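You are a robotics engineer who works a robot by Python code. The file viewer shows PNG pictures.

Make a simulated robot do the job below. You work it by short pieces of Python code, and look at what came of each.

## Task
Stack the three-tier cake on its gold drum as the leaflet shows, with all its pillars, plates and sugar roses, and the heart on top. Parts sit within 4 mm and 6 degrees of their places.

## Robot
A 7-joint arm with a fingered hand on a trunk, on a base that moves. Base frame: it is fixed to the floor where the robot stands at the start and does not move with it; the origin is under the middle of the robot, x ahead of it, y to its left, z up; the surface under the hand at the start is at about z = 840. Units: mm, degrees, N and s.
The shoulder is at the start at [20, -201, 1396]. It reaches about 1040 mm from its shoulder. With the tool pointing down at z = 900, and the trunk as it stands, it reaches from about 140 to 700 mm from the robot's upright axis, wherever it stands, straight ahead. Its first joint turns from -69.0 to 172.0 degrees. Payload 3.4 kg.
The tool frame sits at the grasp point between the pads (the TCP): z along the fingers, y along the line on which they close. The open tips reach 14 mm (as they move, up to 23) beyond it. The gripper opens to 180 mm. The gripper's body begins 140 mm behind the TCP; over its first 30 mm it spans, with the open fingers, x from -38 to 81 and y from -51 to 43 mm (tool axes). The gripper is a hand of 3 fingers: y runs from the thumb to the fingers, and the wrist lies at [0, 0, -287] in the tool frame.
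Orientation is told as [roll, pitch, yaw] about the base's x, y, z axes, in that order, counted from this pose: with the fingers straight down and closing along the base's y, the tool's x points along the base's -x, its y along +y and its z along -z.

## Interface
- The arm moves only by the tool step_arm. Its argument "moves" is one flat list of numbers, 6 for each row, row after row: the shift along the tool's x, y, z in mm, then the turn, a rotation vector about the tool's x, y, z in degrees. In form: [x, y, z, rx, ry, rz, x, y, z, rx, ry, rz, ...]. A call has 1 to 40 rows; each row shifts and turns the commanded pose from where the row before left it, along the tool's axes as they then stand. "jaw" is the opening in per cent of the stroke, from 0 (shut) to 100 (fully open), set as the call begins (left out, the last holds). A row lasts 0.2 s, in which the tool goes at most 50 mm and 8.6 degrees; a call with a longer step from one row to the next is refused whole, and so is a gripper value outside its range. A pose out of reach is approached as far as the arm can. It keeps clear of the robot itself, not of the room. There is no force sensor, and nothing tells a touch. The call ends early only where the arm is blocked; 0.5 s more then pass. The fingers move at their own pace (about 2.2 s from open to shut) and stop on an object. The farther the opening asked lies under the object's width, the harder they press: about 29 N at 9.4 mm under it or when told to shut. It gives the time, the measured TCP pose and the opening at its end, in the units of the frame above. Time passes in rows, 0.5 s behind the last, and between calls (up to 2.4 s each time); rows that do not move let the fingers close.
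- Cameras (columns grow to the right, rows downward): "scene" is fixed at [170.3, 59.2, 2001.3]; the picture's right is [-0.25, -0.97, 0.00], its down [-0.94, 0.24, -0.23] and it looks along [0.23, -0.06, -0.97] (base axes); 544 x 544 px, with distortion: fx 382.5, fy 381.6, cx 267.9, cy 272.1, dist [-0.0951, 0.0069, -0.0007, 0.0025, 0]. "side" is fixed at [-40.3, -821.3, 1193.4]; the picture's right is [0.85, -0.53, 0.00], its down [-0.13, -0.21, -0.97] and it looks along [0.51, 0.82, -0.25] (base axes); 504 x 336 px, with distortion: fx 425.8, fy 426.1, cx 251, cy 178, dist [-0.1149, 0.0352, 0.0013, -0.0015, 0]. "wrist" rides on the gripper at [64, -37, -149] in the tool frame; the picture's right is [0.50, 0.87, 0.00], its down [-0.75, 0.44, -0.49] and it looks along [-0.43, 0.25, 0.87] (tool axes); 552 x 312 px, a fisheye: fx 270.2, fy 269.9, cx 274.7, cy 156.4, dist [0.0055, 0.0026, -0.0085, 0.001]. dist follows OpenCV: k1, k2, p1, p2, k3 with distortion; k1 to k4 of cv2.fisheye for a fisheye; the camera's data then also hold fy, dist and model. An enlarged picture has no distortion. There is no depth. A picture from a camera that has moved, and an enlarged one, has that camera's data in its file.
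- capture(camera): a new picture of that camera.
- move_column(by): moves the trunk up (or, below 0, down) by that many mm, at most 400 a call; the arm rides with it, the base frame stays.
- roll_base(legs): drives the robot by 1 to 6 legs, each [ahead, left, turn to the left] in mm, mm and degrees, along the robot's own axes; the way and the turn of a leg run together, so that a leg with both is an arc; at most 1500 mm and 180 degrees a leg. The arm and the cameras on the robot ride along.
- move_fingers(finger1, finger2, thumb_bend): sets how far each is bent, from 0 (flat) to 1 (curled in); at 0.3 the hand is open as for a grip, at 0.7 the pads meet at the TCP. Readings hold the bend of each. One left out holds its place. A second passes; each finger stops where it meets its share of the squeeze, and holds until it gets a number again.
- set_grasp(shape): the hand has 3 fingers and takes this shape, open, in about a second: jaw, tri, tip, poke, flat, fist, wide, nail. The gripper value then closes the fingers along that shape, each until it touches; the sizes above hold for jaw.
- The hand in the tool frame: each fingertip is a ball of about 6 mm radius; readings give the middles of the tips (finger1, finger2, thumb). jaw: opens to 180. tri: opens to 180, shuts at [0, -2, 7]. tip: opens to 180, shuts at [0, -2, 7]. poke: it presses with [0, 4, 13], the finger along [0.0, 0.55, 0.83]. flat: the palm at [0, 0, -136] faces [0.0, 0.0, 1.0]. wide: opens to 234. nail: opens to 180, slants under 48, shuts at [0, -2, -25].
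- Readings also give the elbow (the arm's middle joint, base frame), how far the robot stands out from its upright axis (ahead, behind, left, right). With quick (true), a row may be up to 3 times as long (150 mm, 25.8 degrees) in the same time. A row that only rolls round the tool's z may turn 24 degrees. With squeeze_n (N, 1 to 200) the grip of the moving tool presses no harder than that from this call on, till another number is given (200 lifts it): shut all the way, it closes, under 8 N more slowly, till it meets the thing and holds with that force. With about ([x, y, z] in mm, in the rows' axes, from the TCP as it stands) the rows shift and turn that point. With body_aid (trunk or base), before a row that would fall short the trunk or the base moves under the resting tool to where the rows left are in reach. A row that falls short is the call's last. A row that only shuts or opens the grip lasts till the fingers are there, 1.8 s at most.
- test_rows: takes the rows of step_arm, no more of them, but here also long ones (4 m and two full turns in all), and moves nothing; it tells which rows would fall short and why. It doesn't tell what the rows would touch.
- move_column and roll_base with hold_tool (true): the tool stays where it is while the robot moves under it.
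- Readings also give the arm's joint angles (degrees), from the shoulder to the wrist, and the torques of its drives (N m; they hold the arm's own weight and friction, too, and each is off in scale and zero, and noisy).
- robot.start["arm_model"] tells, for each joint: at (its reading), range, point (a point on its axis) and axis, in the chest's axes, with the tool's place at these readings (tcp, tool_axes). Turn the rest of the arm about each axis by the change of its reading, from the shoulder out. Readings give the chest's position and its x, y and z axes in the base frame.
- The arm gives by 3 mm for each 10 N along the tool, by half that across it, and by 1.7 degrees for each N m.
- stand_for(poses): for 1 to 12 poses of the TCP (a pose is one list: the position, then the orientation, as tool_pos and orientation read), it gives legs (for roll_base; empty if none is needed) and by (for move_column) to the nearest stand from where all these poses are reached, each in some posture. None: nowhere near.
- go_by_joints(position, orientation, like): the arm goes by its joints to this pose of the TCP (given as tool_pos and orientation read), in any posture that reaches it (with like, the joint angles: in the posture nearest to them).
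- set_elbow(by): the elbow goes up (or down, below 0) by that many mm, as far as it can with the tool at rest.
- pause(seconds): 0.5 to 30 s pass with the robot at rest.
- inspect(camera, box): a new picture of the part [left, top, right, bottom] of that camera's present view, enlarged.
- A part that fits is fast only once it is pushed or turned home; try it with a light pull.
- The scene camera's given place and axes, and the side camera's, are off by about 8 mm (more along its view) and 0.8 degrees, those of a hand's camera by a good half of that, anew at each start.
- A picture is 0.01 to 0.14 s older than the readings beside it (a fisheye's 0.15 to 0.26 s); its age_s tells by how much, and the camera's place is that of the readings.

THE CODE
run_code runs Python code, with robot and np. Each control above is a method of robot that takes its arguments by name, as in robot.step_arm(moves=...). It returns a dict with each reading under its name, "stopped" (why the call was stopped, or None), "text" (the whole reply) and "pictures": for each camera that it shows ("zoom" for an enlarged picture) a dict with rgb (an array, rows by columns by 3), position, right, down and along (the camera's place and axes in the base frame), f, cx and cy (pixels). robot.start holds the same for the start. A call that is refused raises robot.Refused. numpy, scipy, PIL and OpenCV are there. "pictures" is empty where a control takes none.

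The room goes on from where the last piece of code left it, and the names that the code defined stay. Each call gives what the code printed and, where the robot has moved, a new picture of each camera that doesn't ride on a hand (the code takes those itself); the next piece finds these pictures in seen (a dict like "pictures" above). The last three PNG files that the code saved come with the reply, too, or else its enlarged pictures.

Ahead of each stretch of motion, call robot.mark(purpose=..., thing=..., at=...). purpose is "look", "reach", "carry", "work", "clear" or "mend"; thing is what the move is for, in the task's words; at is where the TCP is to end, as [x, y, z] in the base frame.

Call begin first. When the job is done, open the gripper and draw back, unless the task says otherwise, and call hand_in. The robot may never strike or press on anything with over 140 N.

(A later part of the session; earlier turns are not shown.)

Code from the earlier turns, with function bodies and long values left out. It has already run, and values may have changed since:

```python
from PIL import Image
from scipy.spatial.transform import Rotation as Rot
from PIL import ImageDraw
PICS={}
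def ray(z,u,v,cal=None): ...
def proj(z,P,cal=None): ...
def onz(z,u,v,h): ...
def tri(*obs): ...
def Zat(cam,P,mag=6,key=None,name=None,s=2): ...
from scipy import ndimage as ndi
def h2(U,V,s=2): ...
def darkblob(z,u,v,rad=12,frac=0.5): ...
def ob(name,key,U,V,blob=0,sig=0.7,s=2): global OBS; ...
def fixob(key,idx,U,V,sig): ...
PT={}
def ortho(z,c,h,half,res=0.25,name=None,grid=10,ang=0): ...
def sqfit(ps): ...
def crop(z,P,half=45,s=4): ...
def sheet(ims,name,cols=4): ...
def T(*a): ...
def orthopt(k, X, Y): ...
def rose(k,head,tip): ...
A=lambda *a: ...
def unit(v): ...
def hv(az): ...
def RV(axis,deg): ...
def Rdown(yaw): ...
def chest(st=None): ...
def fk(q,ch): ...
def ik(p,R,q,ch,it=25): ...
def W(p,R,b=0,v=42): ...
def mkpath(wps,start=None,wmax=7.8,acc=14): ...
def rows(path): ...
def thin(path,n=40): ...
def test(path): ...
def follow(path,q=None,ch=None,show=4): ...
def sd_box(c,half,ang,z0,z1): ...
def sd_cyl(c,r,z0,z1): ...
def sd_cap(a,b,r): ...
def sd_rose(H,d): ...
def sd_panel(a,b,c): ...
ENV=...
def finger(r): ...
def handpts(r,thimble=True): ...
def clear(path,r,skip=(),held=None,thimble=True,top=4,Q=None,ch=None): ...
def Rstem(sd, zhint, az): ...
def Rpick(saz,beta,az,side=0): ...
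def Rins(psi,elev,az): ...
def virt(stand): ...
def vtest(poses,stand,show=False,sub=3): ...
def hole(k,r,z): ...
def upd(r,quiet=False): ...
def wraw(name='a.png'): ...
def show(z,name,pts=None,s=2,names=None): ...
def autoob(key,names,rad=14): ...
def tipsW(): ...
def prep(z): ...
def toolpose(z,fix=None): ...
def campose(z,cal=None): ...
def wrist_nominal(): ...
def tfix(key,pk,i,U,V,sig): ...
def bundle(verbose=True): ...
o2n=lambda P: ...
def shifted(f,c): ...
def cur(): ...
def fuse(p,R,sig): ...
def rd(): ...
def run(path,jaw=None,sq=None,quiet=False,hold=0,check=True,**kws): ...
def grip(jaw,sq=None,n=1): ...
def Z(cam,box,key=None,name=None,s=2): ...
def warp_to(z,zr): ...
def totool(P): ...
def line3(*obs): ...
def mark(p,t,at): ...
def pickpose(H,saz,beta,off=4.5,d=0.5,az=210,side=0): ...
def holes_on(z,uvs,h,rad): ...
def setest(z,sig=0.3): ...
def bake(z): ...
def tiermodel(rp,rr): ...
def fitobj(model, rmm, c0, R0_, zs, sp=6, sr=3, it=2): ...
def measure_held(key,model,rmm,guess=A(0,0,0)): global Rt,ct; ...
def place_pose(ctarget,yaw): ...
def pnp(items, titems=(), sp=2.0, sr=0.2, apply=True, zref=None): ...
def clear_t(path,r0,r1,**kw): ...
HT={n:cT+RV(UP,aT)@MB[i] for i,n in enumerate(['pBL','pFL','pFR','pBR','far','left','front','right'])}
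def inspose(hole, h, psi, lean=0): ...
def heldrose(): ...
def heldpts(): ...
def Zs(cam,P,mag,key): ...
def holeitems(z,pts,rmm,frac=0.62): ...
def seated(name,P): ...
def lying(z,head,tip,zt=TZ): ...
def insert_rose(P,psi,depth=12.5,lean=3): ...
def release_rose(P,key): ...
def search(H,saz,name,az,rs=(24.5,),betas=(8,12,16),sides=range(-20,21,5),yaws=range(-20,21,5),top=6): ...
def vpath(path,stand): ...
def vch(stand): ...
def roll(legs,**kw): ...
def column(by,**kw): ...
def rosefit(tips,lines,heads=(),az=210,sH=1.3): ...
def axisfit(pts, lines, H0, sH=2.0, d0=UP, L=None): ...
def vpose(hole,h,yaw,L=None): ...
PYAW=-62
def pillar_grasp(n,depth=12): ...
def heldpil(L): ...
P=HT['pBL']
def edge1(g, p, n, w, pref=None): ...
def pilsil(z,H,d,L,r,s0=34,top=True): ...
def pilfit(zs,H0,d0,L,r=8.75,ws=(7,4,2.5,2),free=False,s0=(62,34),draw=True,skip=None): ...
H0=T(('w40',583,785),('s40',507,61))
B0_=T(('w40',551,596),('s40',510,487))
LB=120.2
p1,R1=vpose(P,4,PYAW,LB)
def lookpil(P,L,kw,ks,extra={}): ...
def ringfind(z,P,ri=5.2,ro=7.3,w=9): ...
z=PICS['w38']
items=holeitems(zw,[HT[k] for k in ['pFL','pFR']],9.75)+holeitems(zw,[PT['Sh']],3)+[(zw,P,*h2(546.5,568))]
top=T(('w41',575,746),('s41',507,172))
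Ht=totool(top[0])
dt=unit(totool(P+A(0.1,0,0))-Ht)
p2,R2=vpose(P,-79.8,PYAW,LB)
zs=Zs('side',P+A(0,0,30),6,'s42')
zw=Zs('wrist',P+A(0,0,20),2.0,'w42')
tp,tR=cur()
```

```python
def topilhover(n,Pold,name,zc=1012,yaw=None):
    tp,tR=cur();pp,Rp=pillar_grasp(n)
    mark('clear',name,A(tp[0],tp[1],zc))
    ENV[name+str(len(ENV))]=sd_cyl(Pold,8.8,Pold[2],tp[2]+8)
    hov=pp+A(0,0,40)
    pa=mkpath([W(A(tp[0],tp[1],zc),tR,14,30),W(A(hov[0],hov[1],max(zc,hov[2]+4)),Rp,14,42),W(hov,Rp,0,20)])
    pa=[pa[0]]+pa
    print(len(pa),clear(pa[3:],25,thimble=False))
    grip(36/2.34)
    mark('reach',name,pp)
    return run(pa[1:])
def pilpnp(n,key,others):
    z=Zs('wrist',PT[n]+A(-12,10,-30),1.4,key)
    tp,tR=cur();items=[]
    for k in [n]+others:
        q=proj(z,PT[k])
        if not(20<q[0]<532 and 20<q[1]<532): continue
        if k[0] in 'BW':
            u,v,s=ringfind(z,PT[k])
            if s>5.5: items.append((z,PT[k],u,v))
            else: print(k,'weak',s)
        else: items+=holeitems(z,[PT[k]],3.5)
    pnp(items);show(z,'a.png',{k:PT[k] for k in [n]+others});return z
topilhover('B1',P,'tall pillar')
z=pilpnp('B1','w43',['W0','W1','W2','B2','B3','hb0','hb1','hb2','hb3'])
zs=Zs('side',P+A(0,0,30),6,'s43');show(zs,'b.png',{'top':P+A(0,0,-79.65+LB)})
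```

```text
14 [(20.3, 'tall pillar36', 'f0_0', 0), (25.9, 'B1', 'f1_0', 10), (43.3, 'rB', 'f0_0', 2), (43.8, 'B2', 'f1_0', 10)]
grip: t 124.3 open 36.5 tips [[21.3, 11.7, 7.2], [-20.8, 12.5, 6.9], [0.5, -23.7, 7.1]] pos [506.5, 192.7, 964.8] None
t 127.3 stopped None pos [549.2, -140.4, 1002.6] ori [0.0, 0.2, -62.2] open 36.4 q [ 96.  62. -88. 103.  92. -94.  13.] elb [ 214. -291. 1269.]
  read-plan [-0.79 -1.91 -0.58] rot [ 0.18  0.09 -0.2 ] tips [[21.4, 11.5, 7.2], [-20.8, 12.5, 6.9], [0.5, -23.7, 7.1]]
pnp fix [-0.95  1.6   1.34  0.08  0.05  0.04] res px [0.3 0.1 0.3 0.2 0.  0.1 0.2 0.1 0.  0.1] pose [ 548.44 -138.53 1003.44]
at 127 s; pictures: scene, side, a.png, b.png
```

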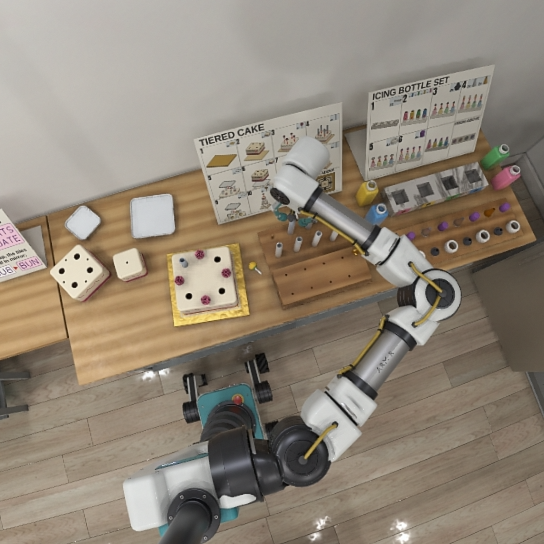

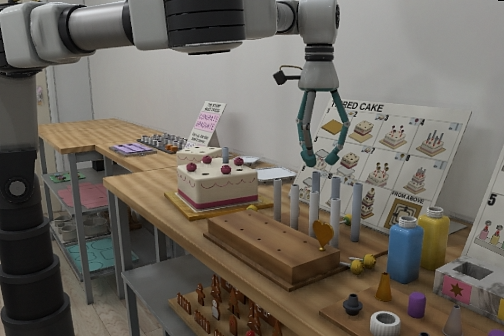

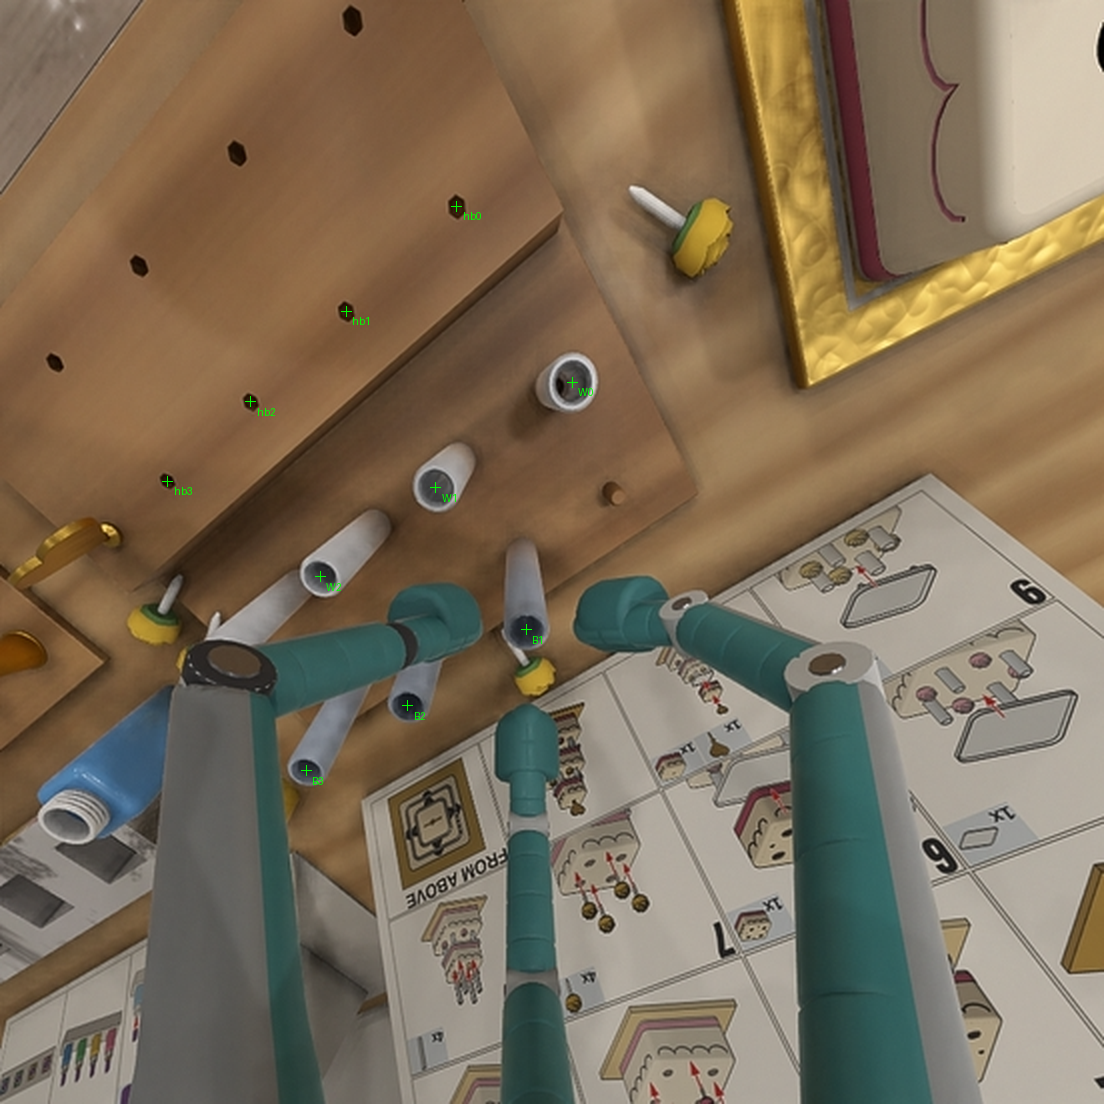

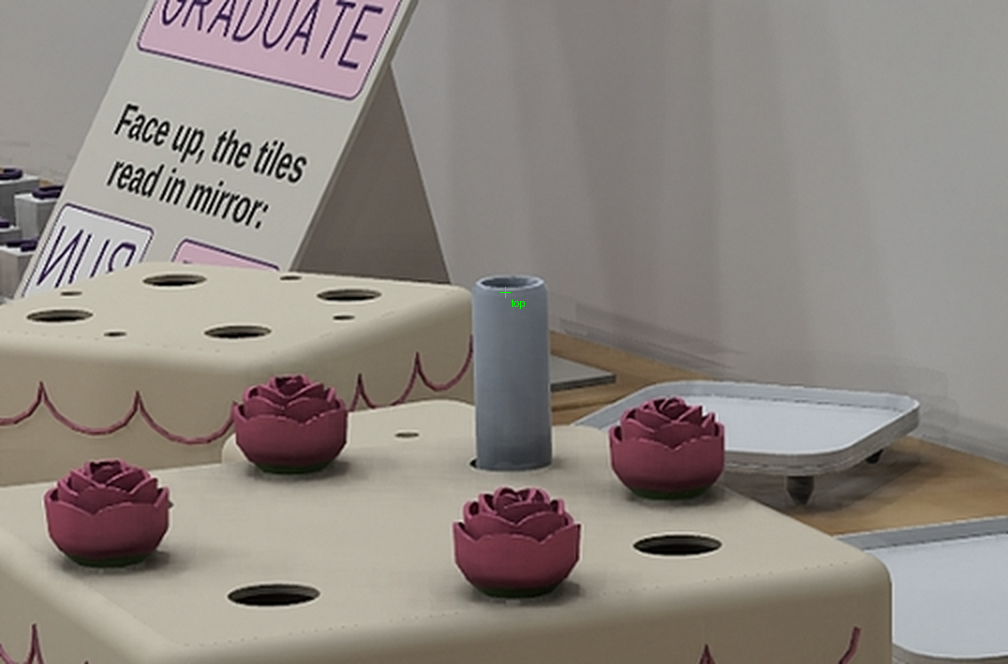

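```python
def crop(z,P,half,sc,gamma=1,pts=None):
    c=proj(z,P);im=Image.fromarray((255*(z['rgb']/255.)**gamma).astype(np.uint8)).transform((int(2*half*sc),)*2,Image.EXTENT,(c[0]-half+.5,c[1]-half+.5,c[0]+half+.5,c[1]+half+.5),Image.BICUBIC)
    dr=ImageDraw.Draw(im)
    for col,X in (pts or []):
        for q in proj(z,np.array(X)): u,v=(q[0]-c[0]+half)*sc,(q[1]-c[1]+half)*sc;dr.ellipse([u-1.2,v-1.2,u+1.2,v+1.2],fill=col)
    return im
circ=lambda P,r,n=24:[P+hv(t)*r for t in np.linspace(0,360,n,endpoint=False)]
ims=[]
for k in ['w40','w41','w42']:
    z=PICS[k];Q=HT['pFL'];ims.append(crop(z,Q,40,6,0.4,[((0,255,0),circ(Q-A(0,0,79.65),9.75))]))
sheet(ims,'a.png',3)
zs=PICS['s43'];o,dd=ray(zs,*h2(509.5,283));t=((P-o)[:2]@dd[:2])/(dd[:2]@dd[:2]);print(o+t*dd)
o,dd=ray(zs,*h2(511,464));t=((P-o)[:2]@dd[:2])/(dd[:2]@dd[:2]);print(o+t*dd)
z=Zat('side',A(547.5,-78.6,855),6,'s43b');show(z,'b.png',{'b':A(547.5,-78.6,847.2)})
z=Zat('wrist',A(547.5,-78.6,855),6,'w43b');show(z,'c.png',{'b':A(547.5,-78.6,847.2),'b10':A(547.5,-78.6,857.2),'b20':A(547.5,-78.6,867.2)})
```

```text
[507.69 194.46 974.78]
[507.05 194.81 931.45]
at 127 s; pictures: a.png, b.png, c.png
```

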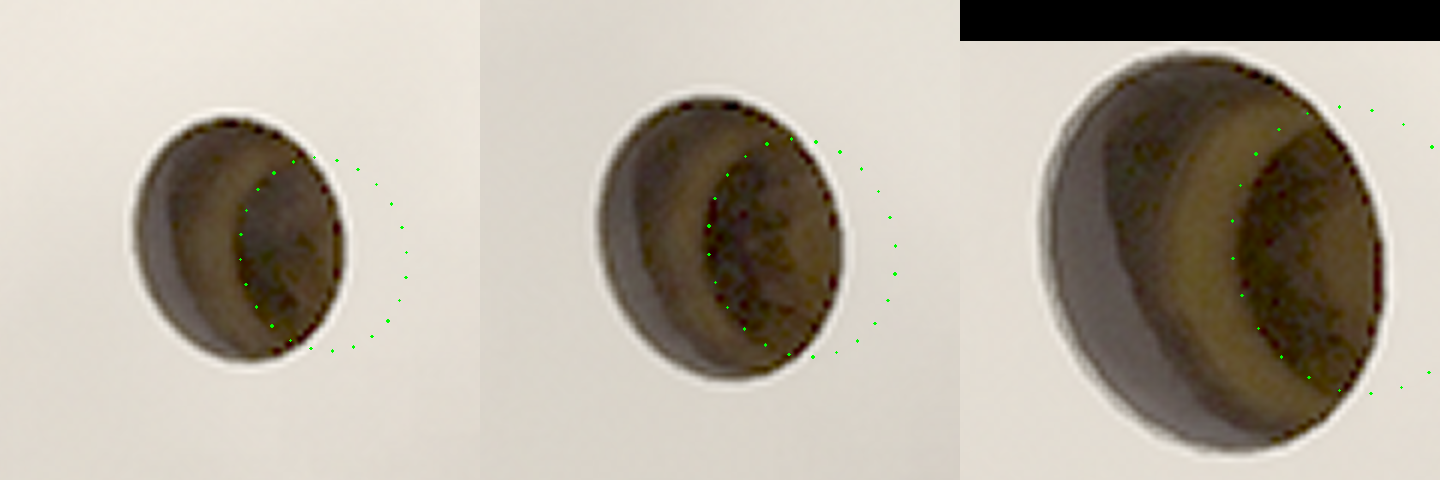

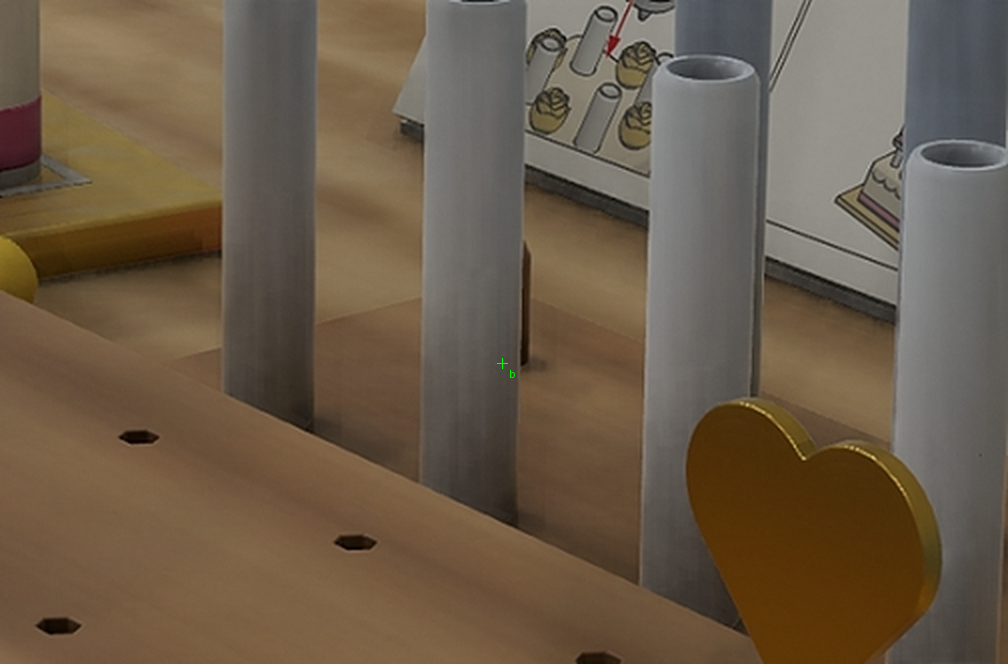

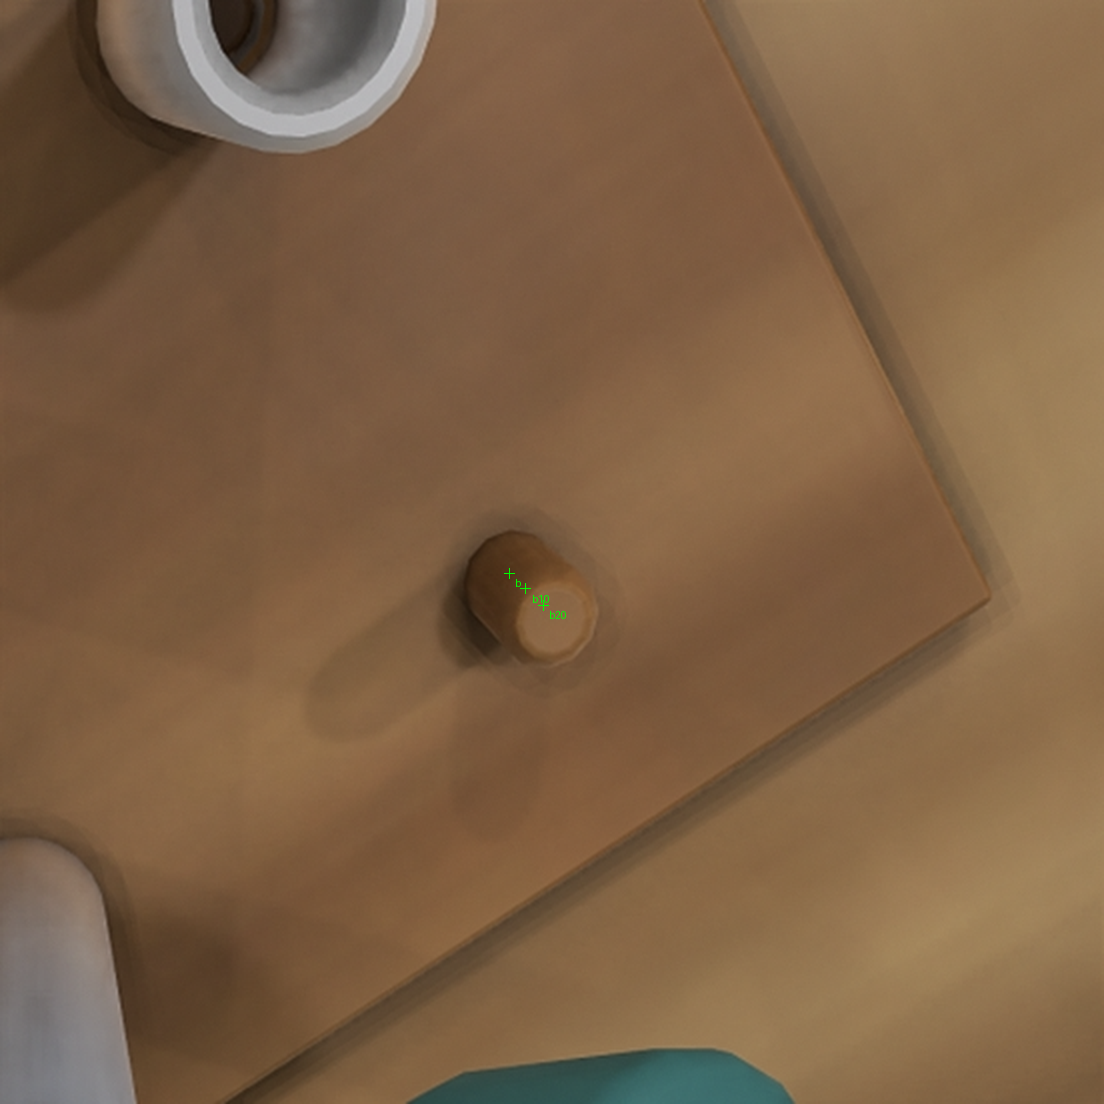

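```python
LB=120.0
def pickpil(n,L,P,name,ztop,yaw=None,depth=77):
    global Ht,dt
    yaw=PYAW if yaw is None else yaw
    pp,Rp=pillar_grasp(n)
    run(mkpath([W(pp+A(0,0,22),Rp,6,14),W(pp,Rp,0,12)]),check=False,quiet=True)
    r=grip(0,8)
    if r['opening']<8: print('EMPTY');return False
    zw=Zs('wrist',PT[n]+A(0,0,-25),2.5,'wg'+n)
    u,v,s=ringfind(zw,PT[n],w=20);top=onz(zw,u,v,PT[n][2]);print('top shift',top-PT[n],s)
    if s<5.5 or np.linalg.norm(top-PT[n])>6: show(zw,'a.png',{'top':top});print('CHECK');return False
    Ht=totool(top);dt=unit(totool(PT[n]-A(0,0,L))-Ht);print(Ht,dt)
    return True
def carrypil(n,L,P,name,ztop,yaw=None,depth=77,h=15):
    yaw=PYAW if yaw is None else yaw
    ENV.pop(n,None);tp,tR=cur();p1,R1=vpose(P,h,yaw,L)
    pa=mkpath([W(tp+A(0,0,32),tR,8,20),W(A(tp[0],tp[1],ztop),tR,70,42),W(A(p1[0],p1[1],ztop),R1,40,42),W(p1,R1,0,25)])
    cl=clear(pa[3:],16,held=heldpil(L),thimble=False,top=4);print(len(pa),cl)
    if cl[0][0]<6: return None
    mark('carry',name,vpose(P,-depth,yaw,L)[0])
    return run(pa,hold=1)
P=HT['pFL']
if pickpil('B1',LB,P,'tall pillar',1112):
    carrypil('B1',LB,P,'tall pillar',1112)
    zw,zs=lookpil(P,LB,'w44','s44',{k:HT[k] for k in ['pBL','pFL','pFR','pBR']})
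```

```text
grip: t 130.0 open 14.5 tips [[12.4, 8.0, 6.5], [-9.9, 5.6, 6.5], [-0.8, -12.0, 6.7]] pos [550.5, -139.6, 962.2] None
top shift [0.58 1.8  0.  ] 6.658320930712182
[ 1.59  1.23 -5.15] [-0.01 -0.01  1.  ]
17 [(14.0, 'big', 'held', 13), (30.5, 'rF', 'held', 13), (30.5, 'rL', 'held', 13), (42.2, 'W1', 'held', 0)]
t 134.0 stopped None pos [412.4, 200.9, 1059.0] ori [0.6, 0.7, -61.8] open 14.5 q [104.  35. -85. 128. 105. -93.  66.] elb [ 334. -160. 1322.]
  read-plan [-0.45 -1.57 -2.81] rot [0.01 0.05 0.2 ] tips [[12.0, 7.2, 7.4], [-9.9, 5.6, 6.5], [-0.8, -12.0, 6.7]]
at 134 s; pictures: scene, side, a.png, b.png
```

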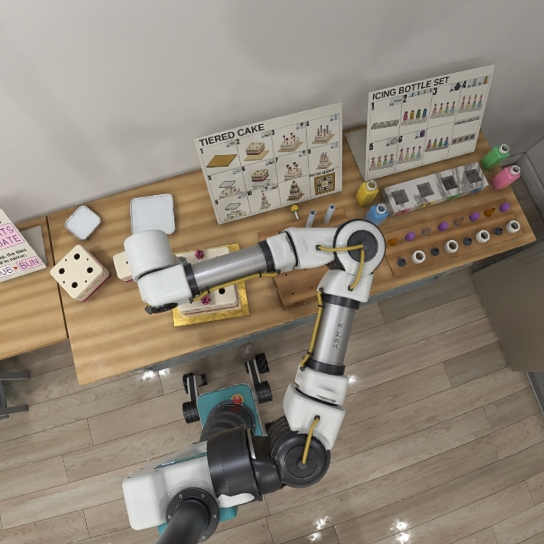

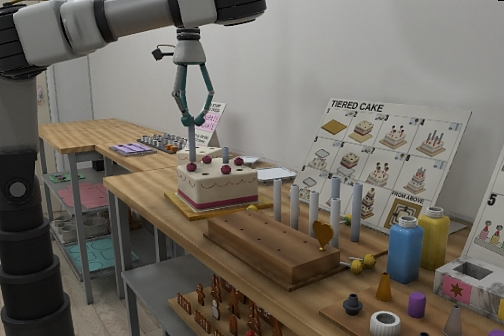

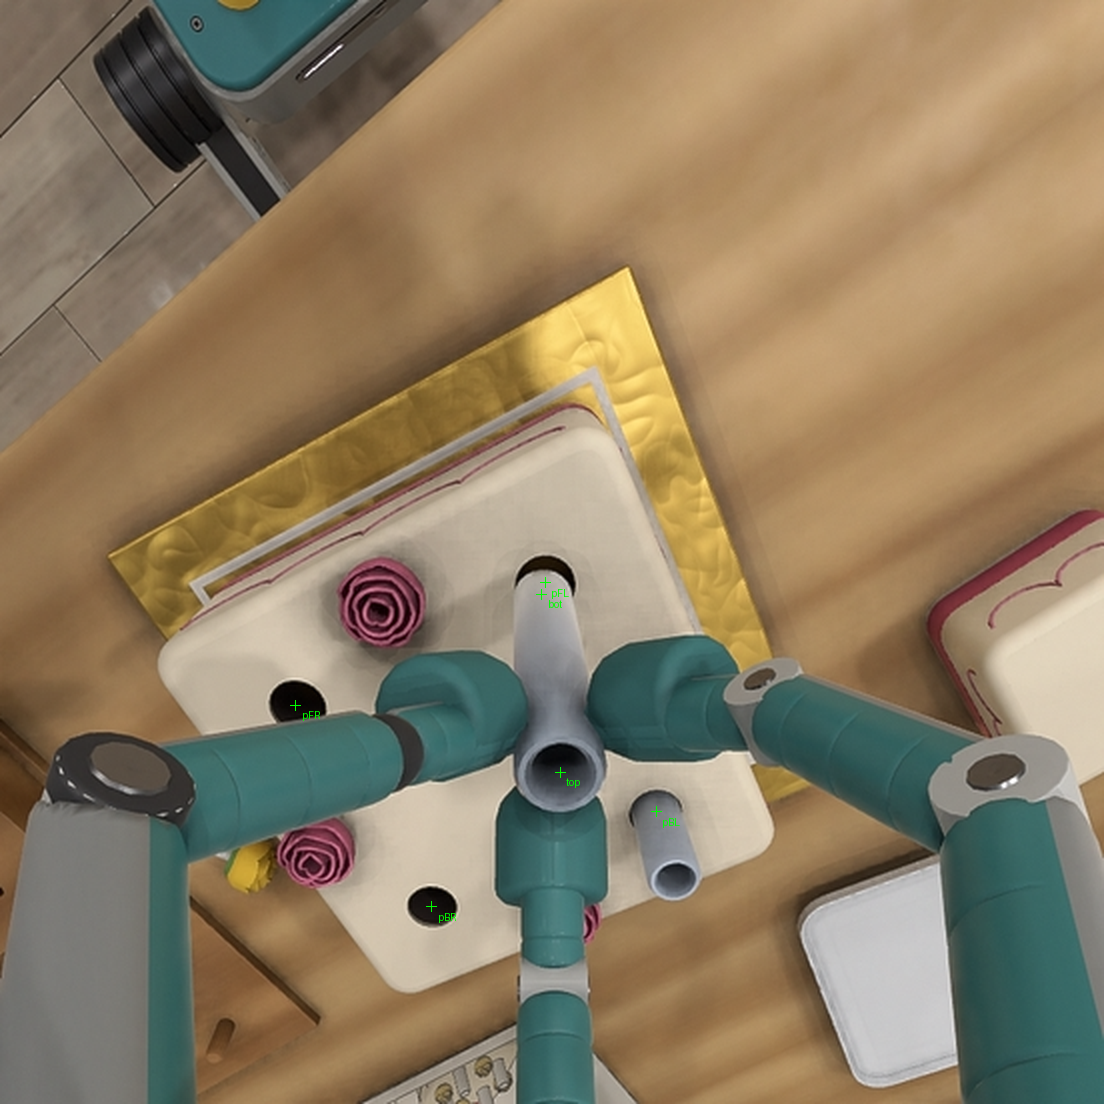

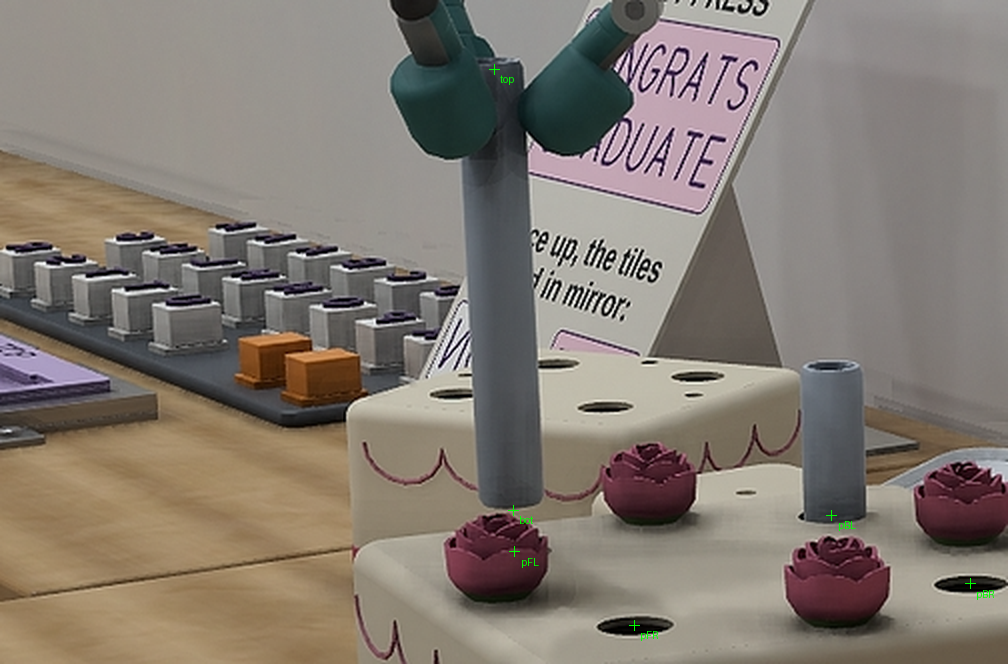

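```python
def measpil(zw,zs,items,L,topW,topS,botW,botS,P):
    global Ht,dt
    u,v,s=ringfind(zw,cur()[0]+cur()[1]@Ht,w=10);print('ring',(u+.5)*2-.5,(v+.5)*2-.5,s)
    pnp(items,[(zs,Ht,*h2(*topS))])
    H0=tri((zw,*h2(*topW)),(zs,*h2(*topS)));B=tri((zw,*h2(*botW)),(zs,*h2(*botS)));print('manual',H0,B)
    H,d=pilfit([zw,zs],H0[0],unit(B[0]-H0[0]),L,r=8.7,ws=(2.5,2,1.5),skip=lambda z,P,kind,a:kind=='top' and z['cam']!='wrist')
    bot=H+L*d;print('foot-hole',bot-P)
    Ht=totool(H0[0]);dt=unit(totool(bot)-Ht)
    return H0[0],bot
items=holeitems(zw,[HT['pBR']],9.75)+[(zw,HT['pFR'],*h2(298,705)),(zw,P,*h2(545,584)),(zw,PT['oFL'],*h2(629,267)),(zw,PT['oFR'],*h2(108,555))]
H,bot=measpil(zw,zs,items,LB,(560,773),(491,61),(544,597),(511,501),P)
```

```text
ring 560.2494951019278 773.0264387720694 8.927251958193928
pnp fix [-0.88 -0.15  1.43 -0.12 -0.39  0.27] res px [ 1.7  1.5  1.5 46.3 39.9  1.5] pose [ 411.65  200.79 1060.17]
manual (array([ 411.83,  202.67, 1066.05]), [0.16504139618073926, 0.16504139618092034]) (array([412.78, 203.12, 946.63]), [0.5828923015099561, 0.5828923015098757])
top [ 411.51  202.75 1066.19] bot [412.33 202.93 946.18] tilt deg [0.39 0.09] L 120.0 r 8.74 n 57 inl 52
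foot-hole [-0.83 -1.44 14.21]
at 134 s; pictures: a.png
```

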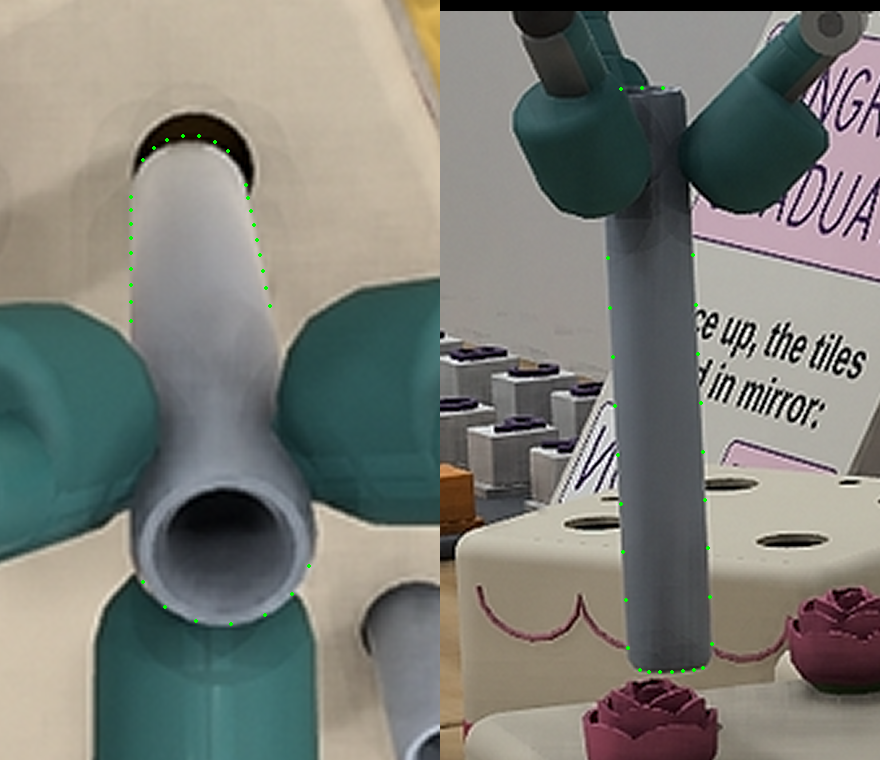

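```python
print([(np.round((proj(zw,PT[k])+.5)*2-.5)) for k in ['oFL','oFR']])
items=holeitems(zw,[HT['pBR']],9.75)+[(zw,HT['pFR'],*h2(298,705)),(zw,P,*h2(545,584)),(zw,PT['oFL'],*h2(596,367)),(zw,PT['oFR'],*h2(189,582))]
u,v,s=ringfind(zw,A(507.6,194.5,974.9));items.append((zw,A(507.6,194.5,974.9),u,v))
H,bot=measpil(zw,zs,items,LB,(560,773),(491,61),(544,597),(511,501),P)
```

```text
[array([596., 360.]), array([188., 577.])]
ring 560.2541567590803 773.0601953662479 8.917557823404202
pnp fix [-0.02  0.14  0.13  0.19  0.42 -0.05] res px [0.1 0.2 0.5 1.1 0.1 0.3 0.3] pose [ 411.63  200.93 1060.3 ]
manual (array([ 411.9 ,  202.77, 1066.05]), [0.14261612648065336, 0.14261612648093433]) (array([412.45, 203.43, 946.46]), [0.1327907711427661, 0.13279077114290969])
top [ 411.56  202.85 1066.17] bot [412.2  203.07 946.16] tilt deg [0.3  0.11] L 120.0 r 8.82 n 57 inl 56
foot-hole [-0.96 -1.29 14.18]
at 134 s; pictures: a.png
```

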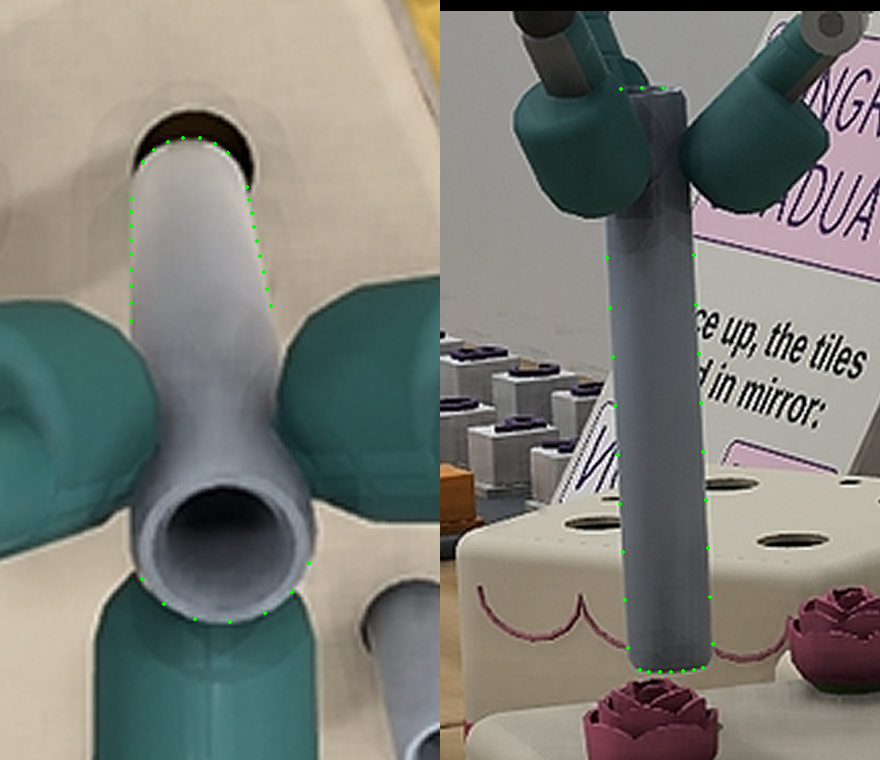

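```python
def insertpil(P,L,depth,key,yaw=None):
    yaw=PYAW if yaw is None else yaw
    p1,R1=vpose(P,4,yaw,L);p2,R2=vpose(P,-12,yaw,L)
    run(mkpath([W(p1,R1,1,5),W(p2,R2,0,6)]),check=False,quiet=True)
    zw=Zs('wrist',P+A(0,0,20),2.0,key+'a');tp,tR=cur();tpw=tp+tR@Ht
    u,v,s=ringfind(zw,tpw,w=14);e=np.array([u,v])-proj(zw,tpw);print('ring moved px',e,s)
    if np.linalg.norm(e)>4.5 or s<5.5:
        lookpil(P,L,key+'b',key+'c');print('CHECK');return False
    p3,R3=vpose(P,-depth,yaw,L)
    run(mkpath([W(p3,R3,0,13)]),check=False)
    zw=Zs('wrist',P+A(0,0,20),2.0,key+'d');tp,tR=cur();tpw=tp+tR@Ht
    u,v,s=ringfind(zw,tpw,w=14);e=np.array([u,v])-proj(zw,tpw);print('ring moved px at the end',e,s)
    show(zw,'a.png',{'top':tpw});return True
if insertpil(P,LB,80.5,'w45'):
    zs=Zs('side',P+A(40,0,30),6,'s45');show(zs,'b.png',{'top':P+A(0,0,42.9),'top0':HT['pBL']+A(0,0,42.9)})
```

```text
ring moved px [-0.24 -0.42] 8.71182177133091
t 137.3 stopped None pos [414.2, 203.9, 967.3] ori [0.6, 0.8, -62.3] open 15.1 q [ 95.  35. -93. 130.  91. -87.  67.] elb [ 343. -160. 1270.]
  read-plan [1.34 1.39 1.56] rot [ 0.12 -0.16 -0.31] tips [[12.0, 7.2, 7.4], [-10.0, 6.1, 6.4], [-0.8, -12.0, 6.7]]
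ring moved px at the end [0.1  0.09] 8.50911242682097
at 137 s; pictures: scene, side, a.png, b.png
```

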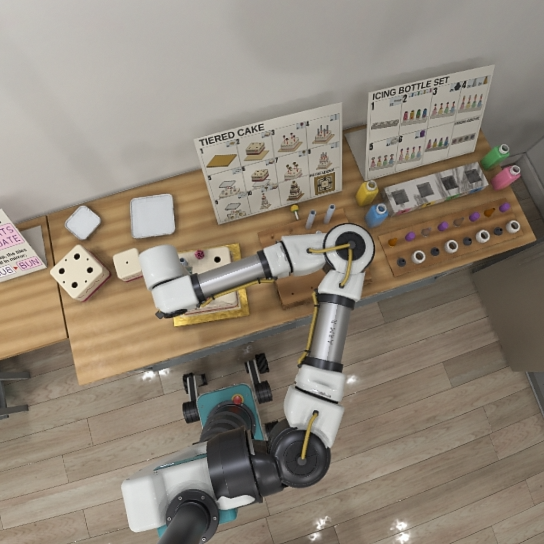

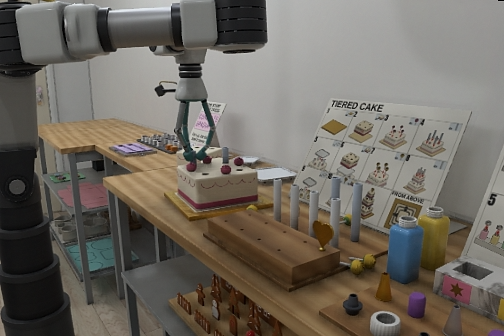

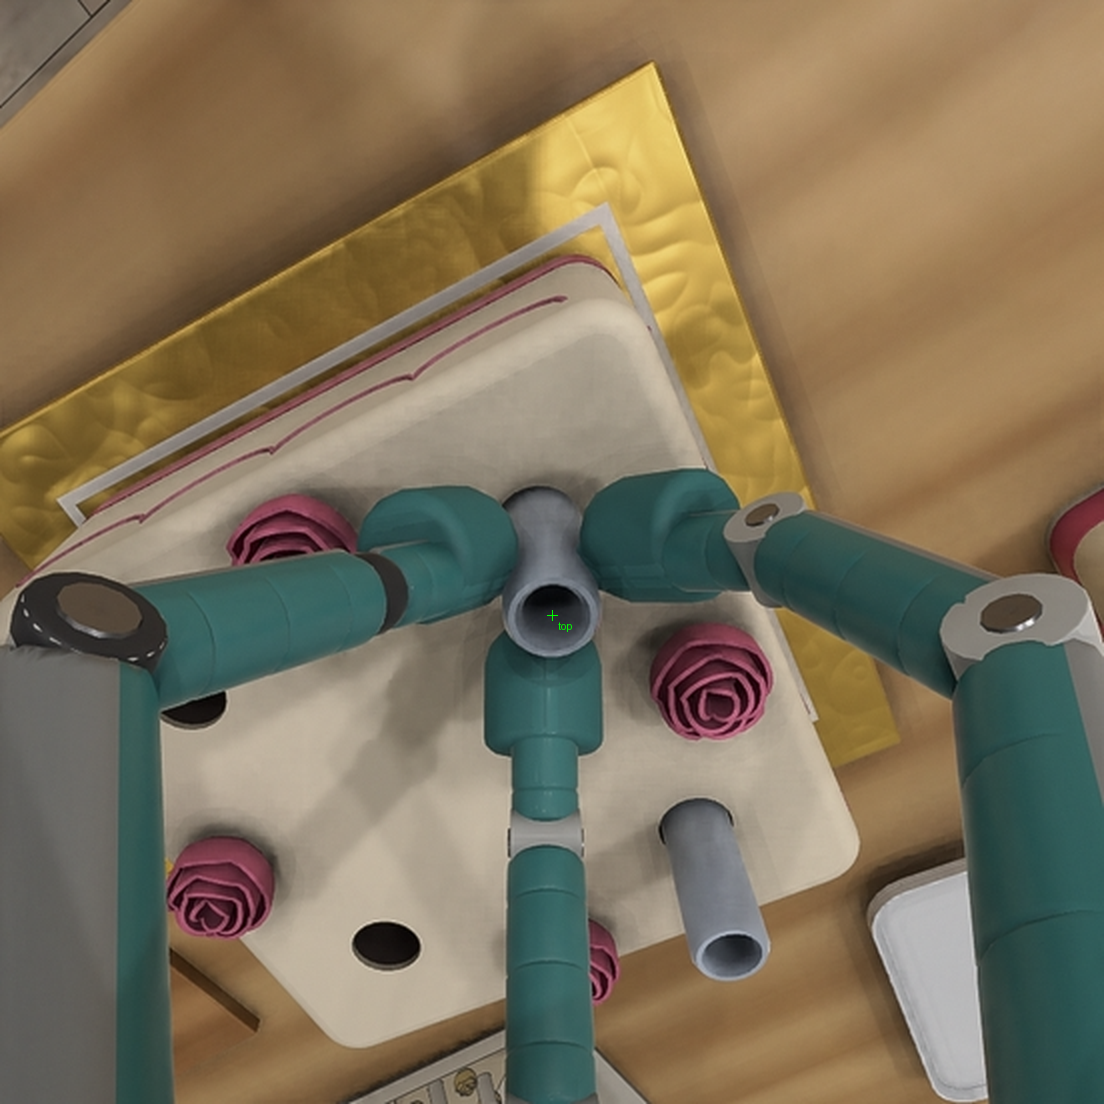

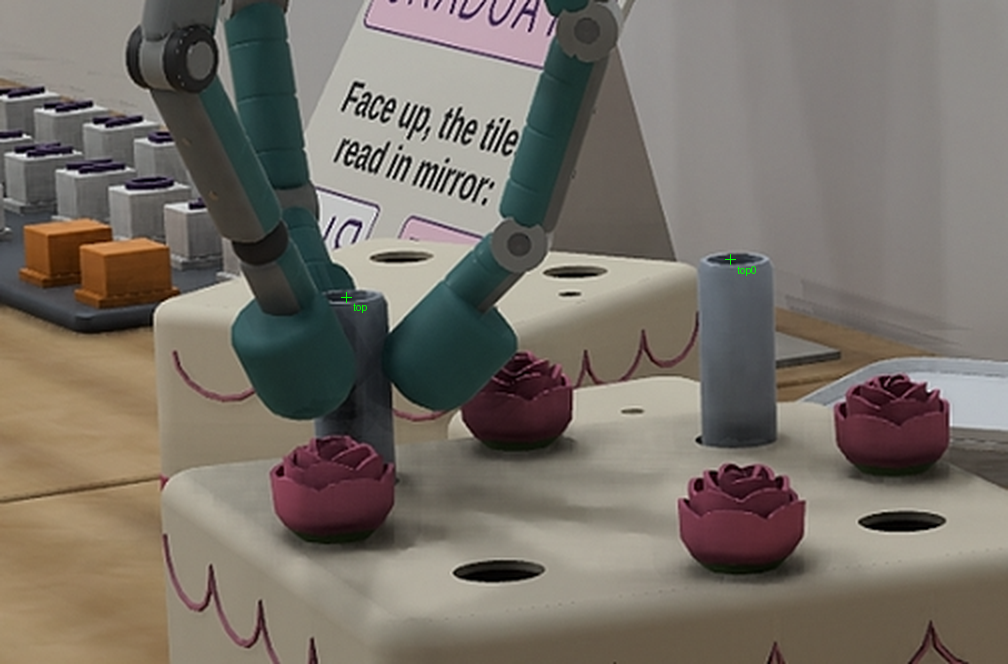

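```python
topilhover('B2',P,'tall pillar')
z=pilpnp('B2','w46',['W0','W1','W2','W3','B3','hb0','hb1','hb2','hb3'])
```

```text
16 [(21.6, 'tall pillar36', 'f0_0', 0), (25.9, 'B2', 'f1_0', 12), (43.5, 'B3', 'f1_0', 12), (43.9, 'rF', 'f2_0', 0)]
grip: t 138.5 open 37.3 tips [[20.6, 11.4, 6.9], [-21.0, 11.1, 6.7], [-0.1, -23.9, 6.9]] pos [414.8, 203.9, 965.5] None
t 141.8 stopped None pos [555.6, -199.3, 1002.0] ori [-0.1, 0.1, -62.1] open 37.7 q [ 96.  65. -89.  97.  92. -95.   4.] elb [ 198. -300. 1262.]
  read-plan [ 3.07 -0.72 -1.17] rot [ 0.04  0.14 -0.1 ] tips [[20.6, 11.4, 6.9], [-21.0, 11.1, 6.7], [-0.1, -23.9, 6.9]]
pnp fix [-2.04  2.38  1.91  0.08 -0.05 -0.09] res px [0.3 0.4 0.3 0.4 0.1 0.3 0.6 0.2 0.2 0.1] pose [ 552.32 -197.87 1004.11]
at 142 s; pictures: scene, side, a.png
```

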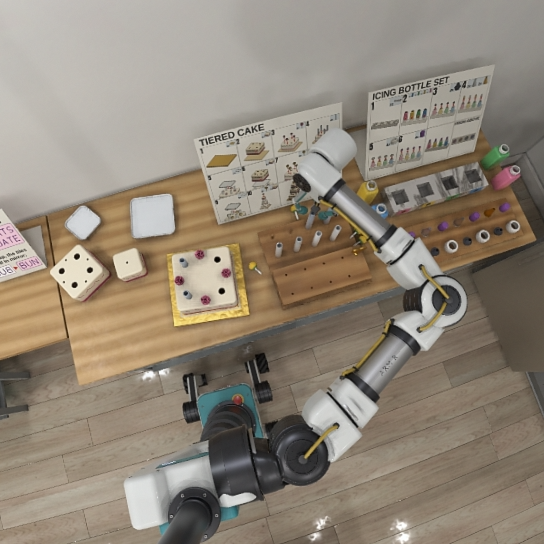

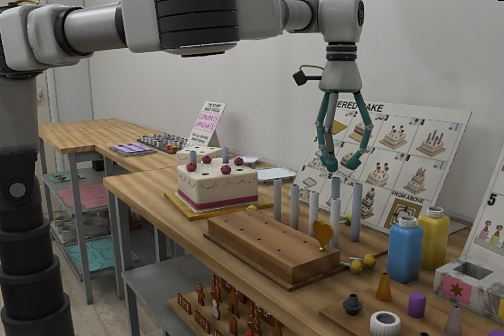

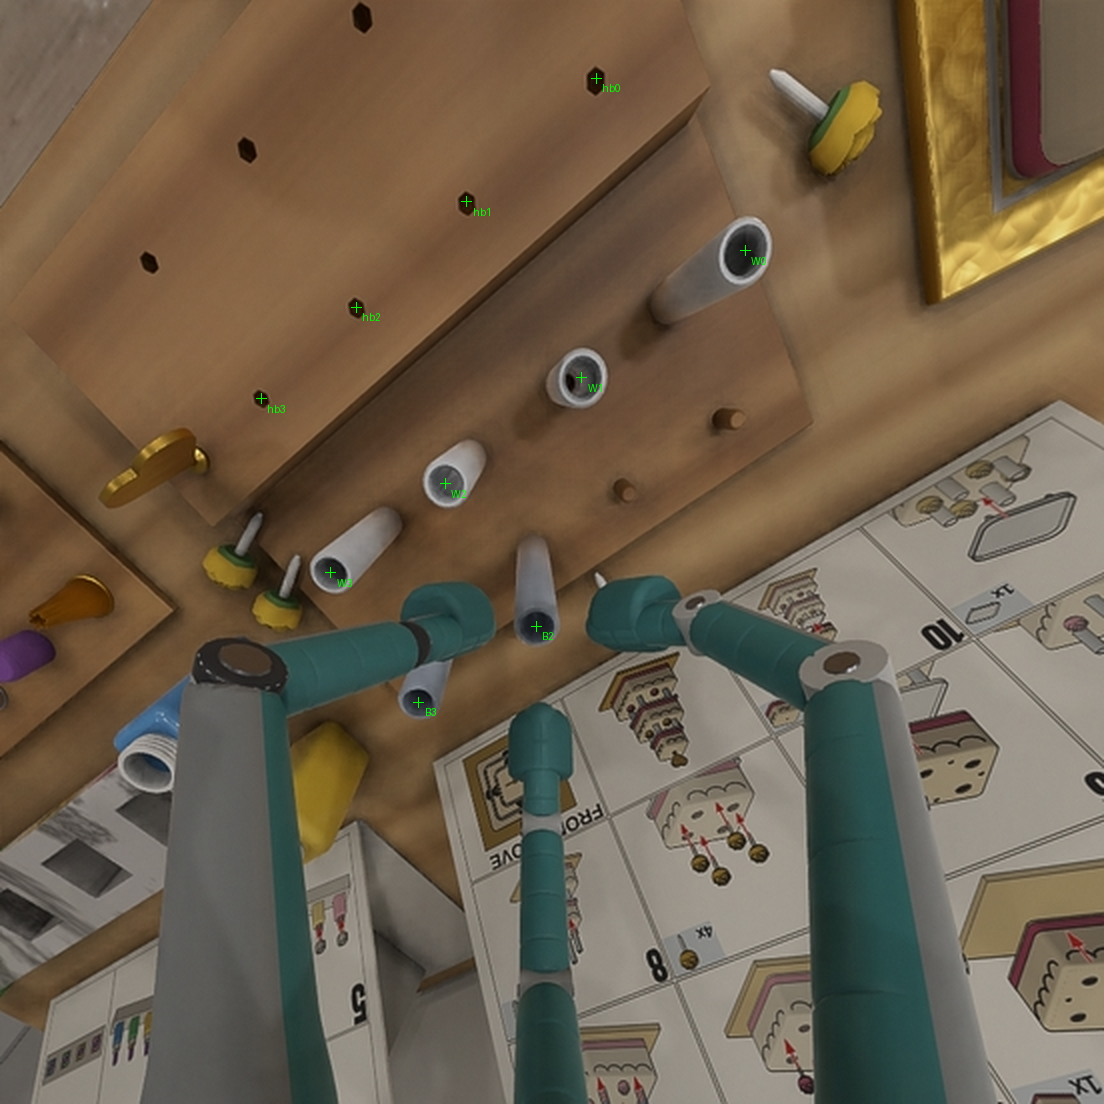

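```python
ENV.pop('tall pillar36',None)
for k in ['pBL','pFL']: ENV[k]=sd_cyl(HT[k],8.8,932,975)
P=HT['pBR']
if pickpil('B2',LB,P,'tall pillar',1112):
    carrypil('B2',LB,P,'tall pillar',1105)
    zw,zs=lookpil(P,LB,'w47','s47',{k:HT[k] for k in ['pBL','pFL','pFR','pBR']})
```

```text
grip: t 144.9 open 15.9 tips [[13.8, 8.4, 6.9], [-9.9, 5.7, 6.8], [-0.3, -13.0, 6.6]] pos [553.4, -201.1, 961.3] None
top shift [0.02 1.75 0.  ] 6.710979419624501
[ 2.4   0.71 -5.36] [-0.01 -0.01  1.  ]
15 [(14.0, 'big', 'held', 11), (30.5, 'rB', 'held', 11), (30.5, 'rR', 'held', 11), (42.3, 'B3', 'held', 0)]
t 148.3 stopped None pos [498.1, 100.3, 1059.9] ori [0.3, 0.4, -61.7] open 15.7 q [103.  44. -87. 117. 102. -96.  46.] elb [ 300. -208. 1310.]
  read-plan [ 0.22  1.4  -1.7 ] rot [-0.13 -0.04  0.3 ] tips [[13.1, 7.0, 6.8], [-8.7, 3.2, 5.5], [-0.4, -12.8, 7.1]]
at 148 s; pictures: scene, side, a.png, b.png
```

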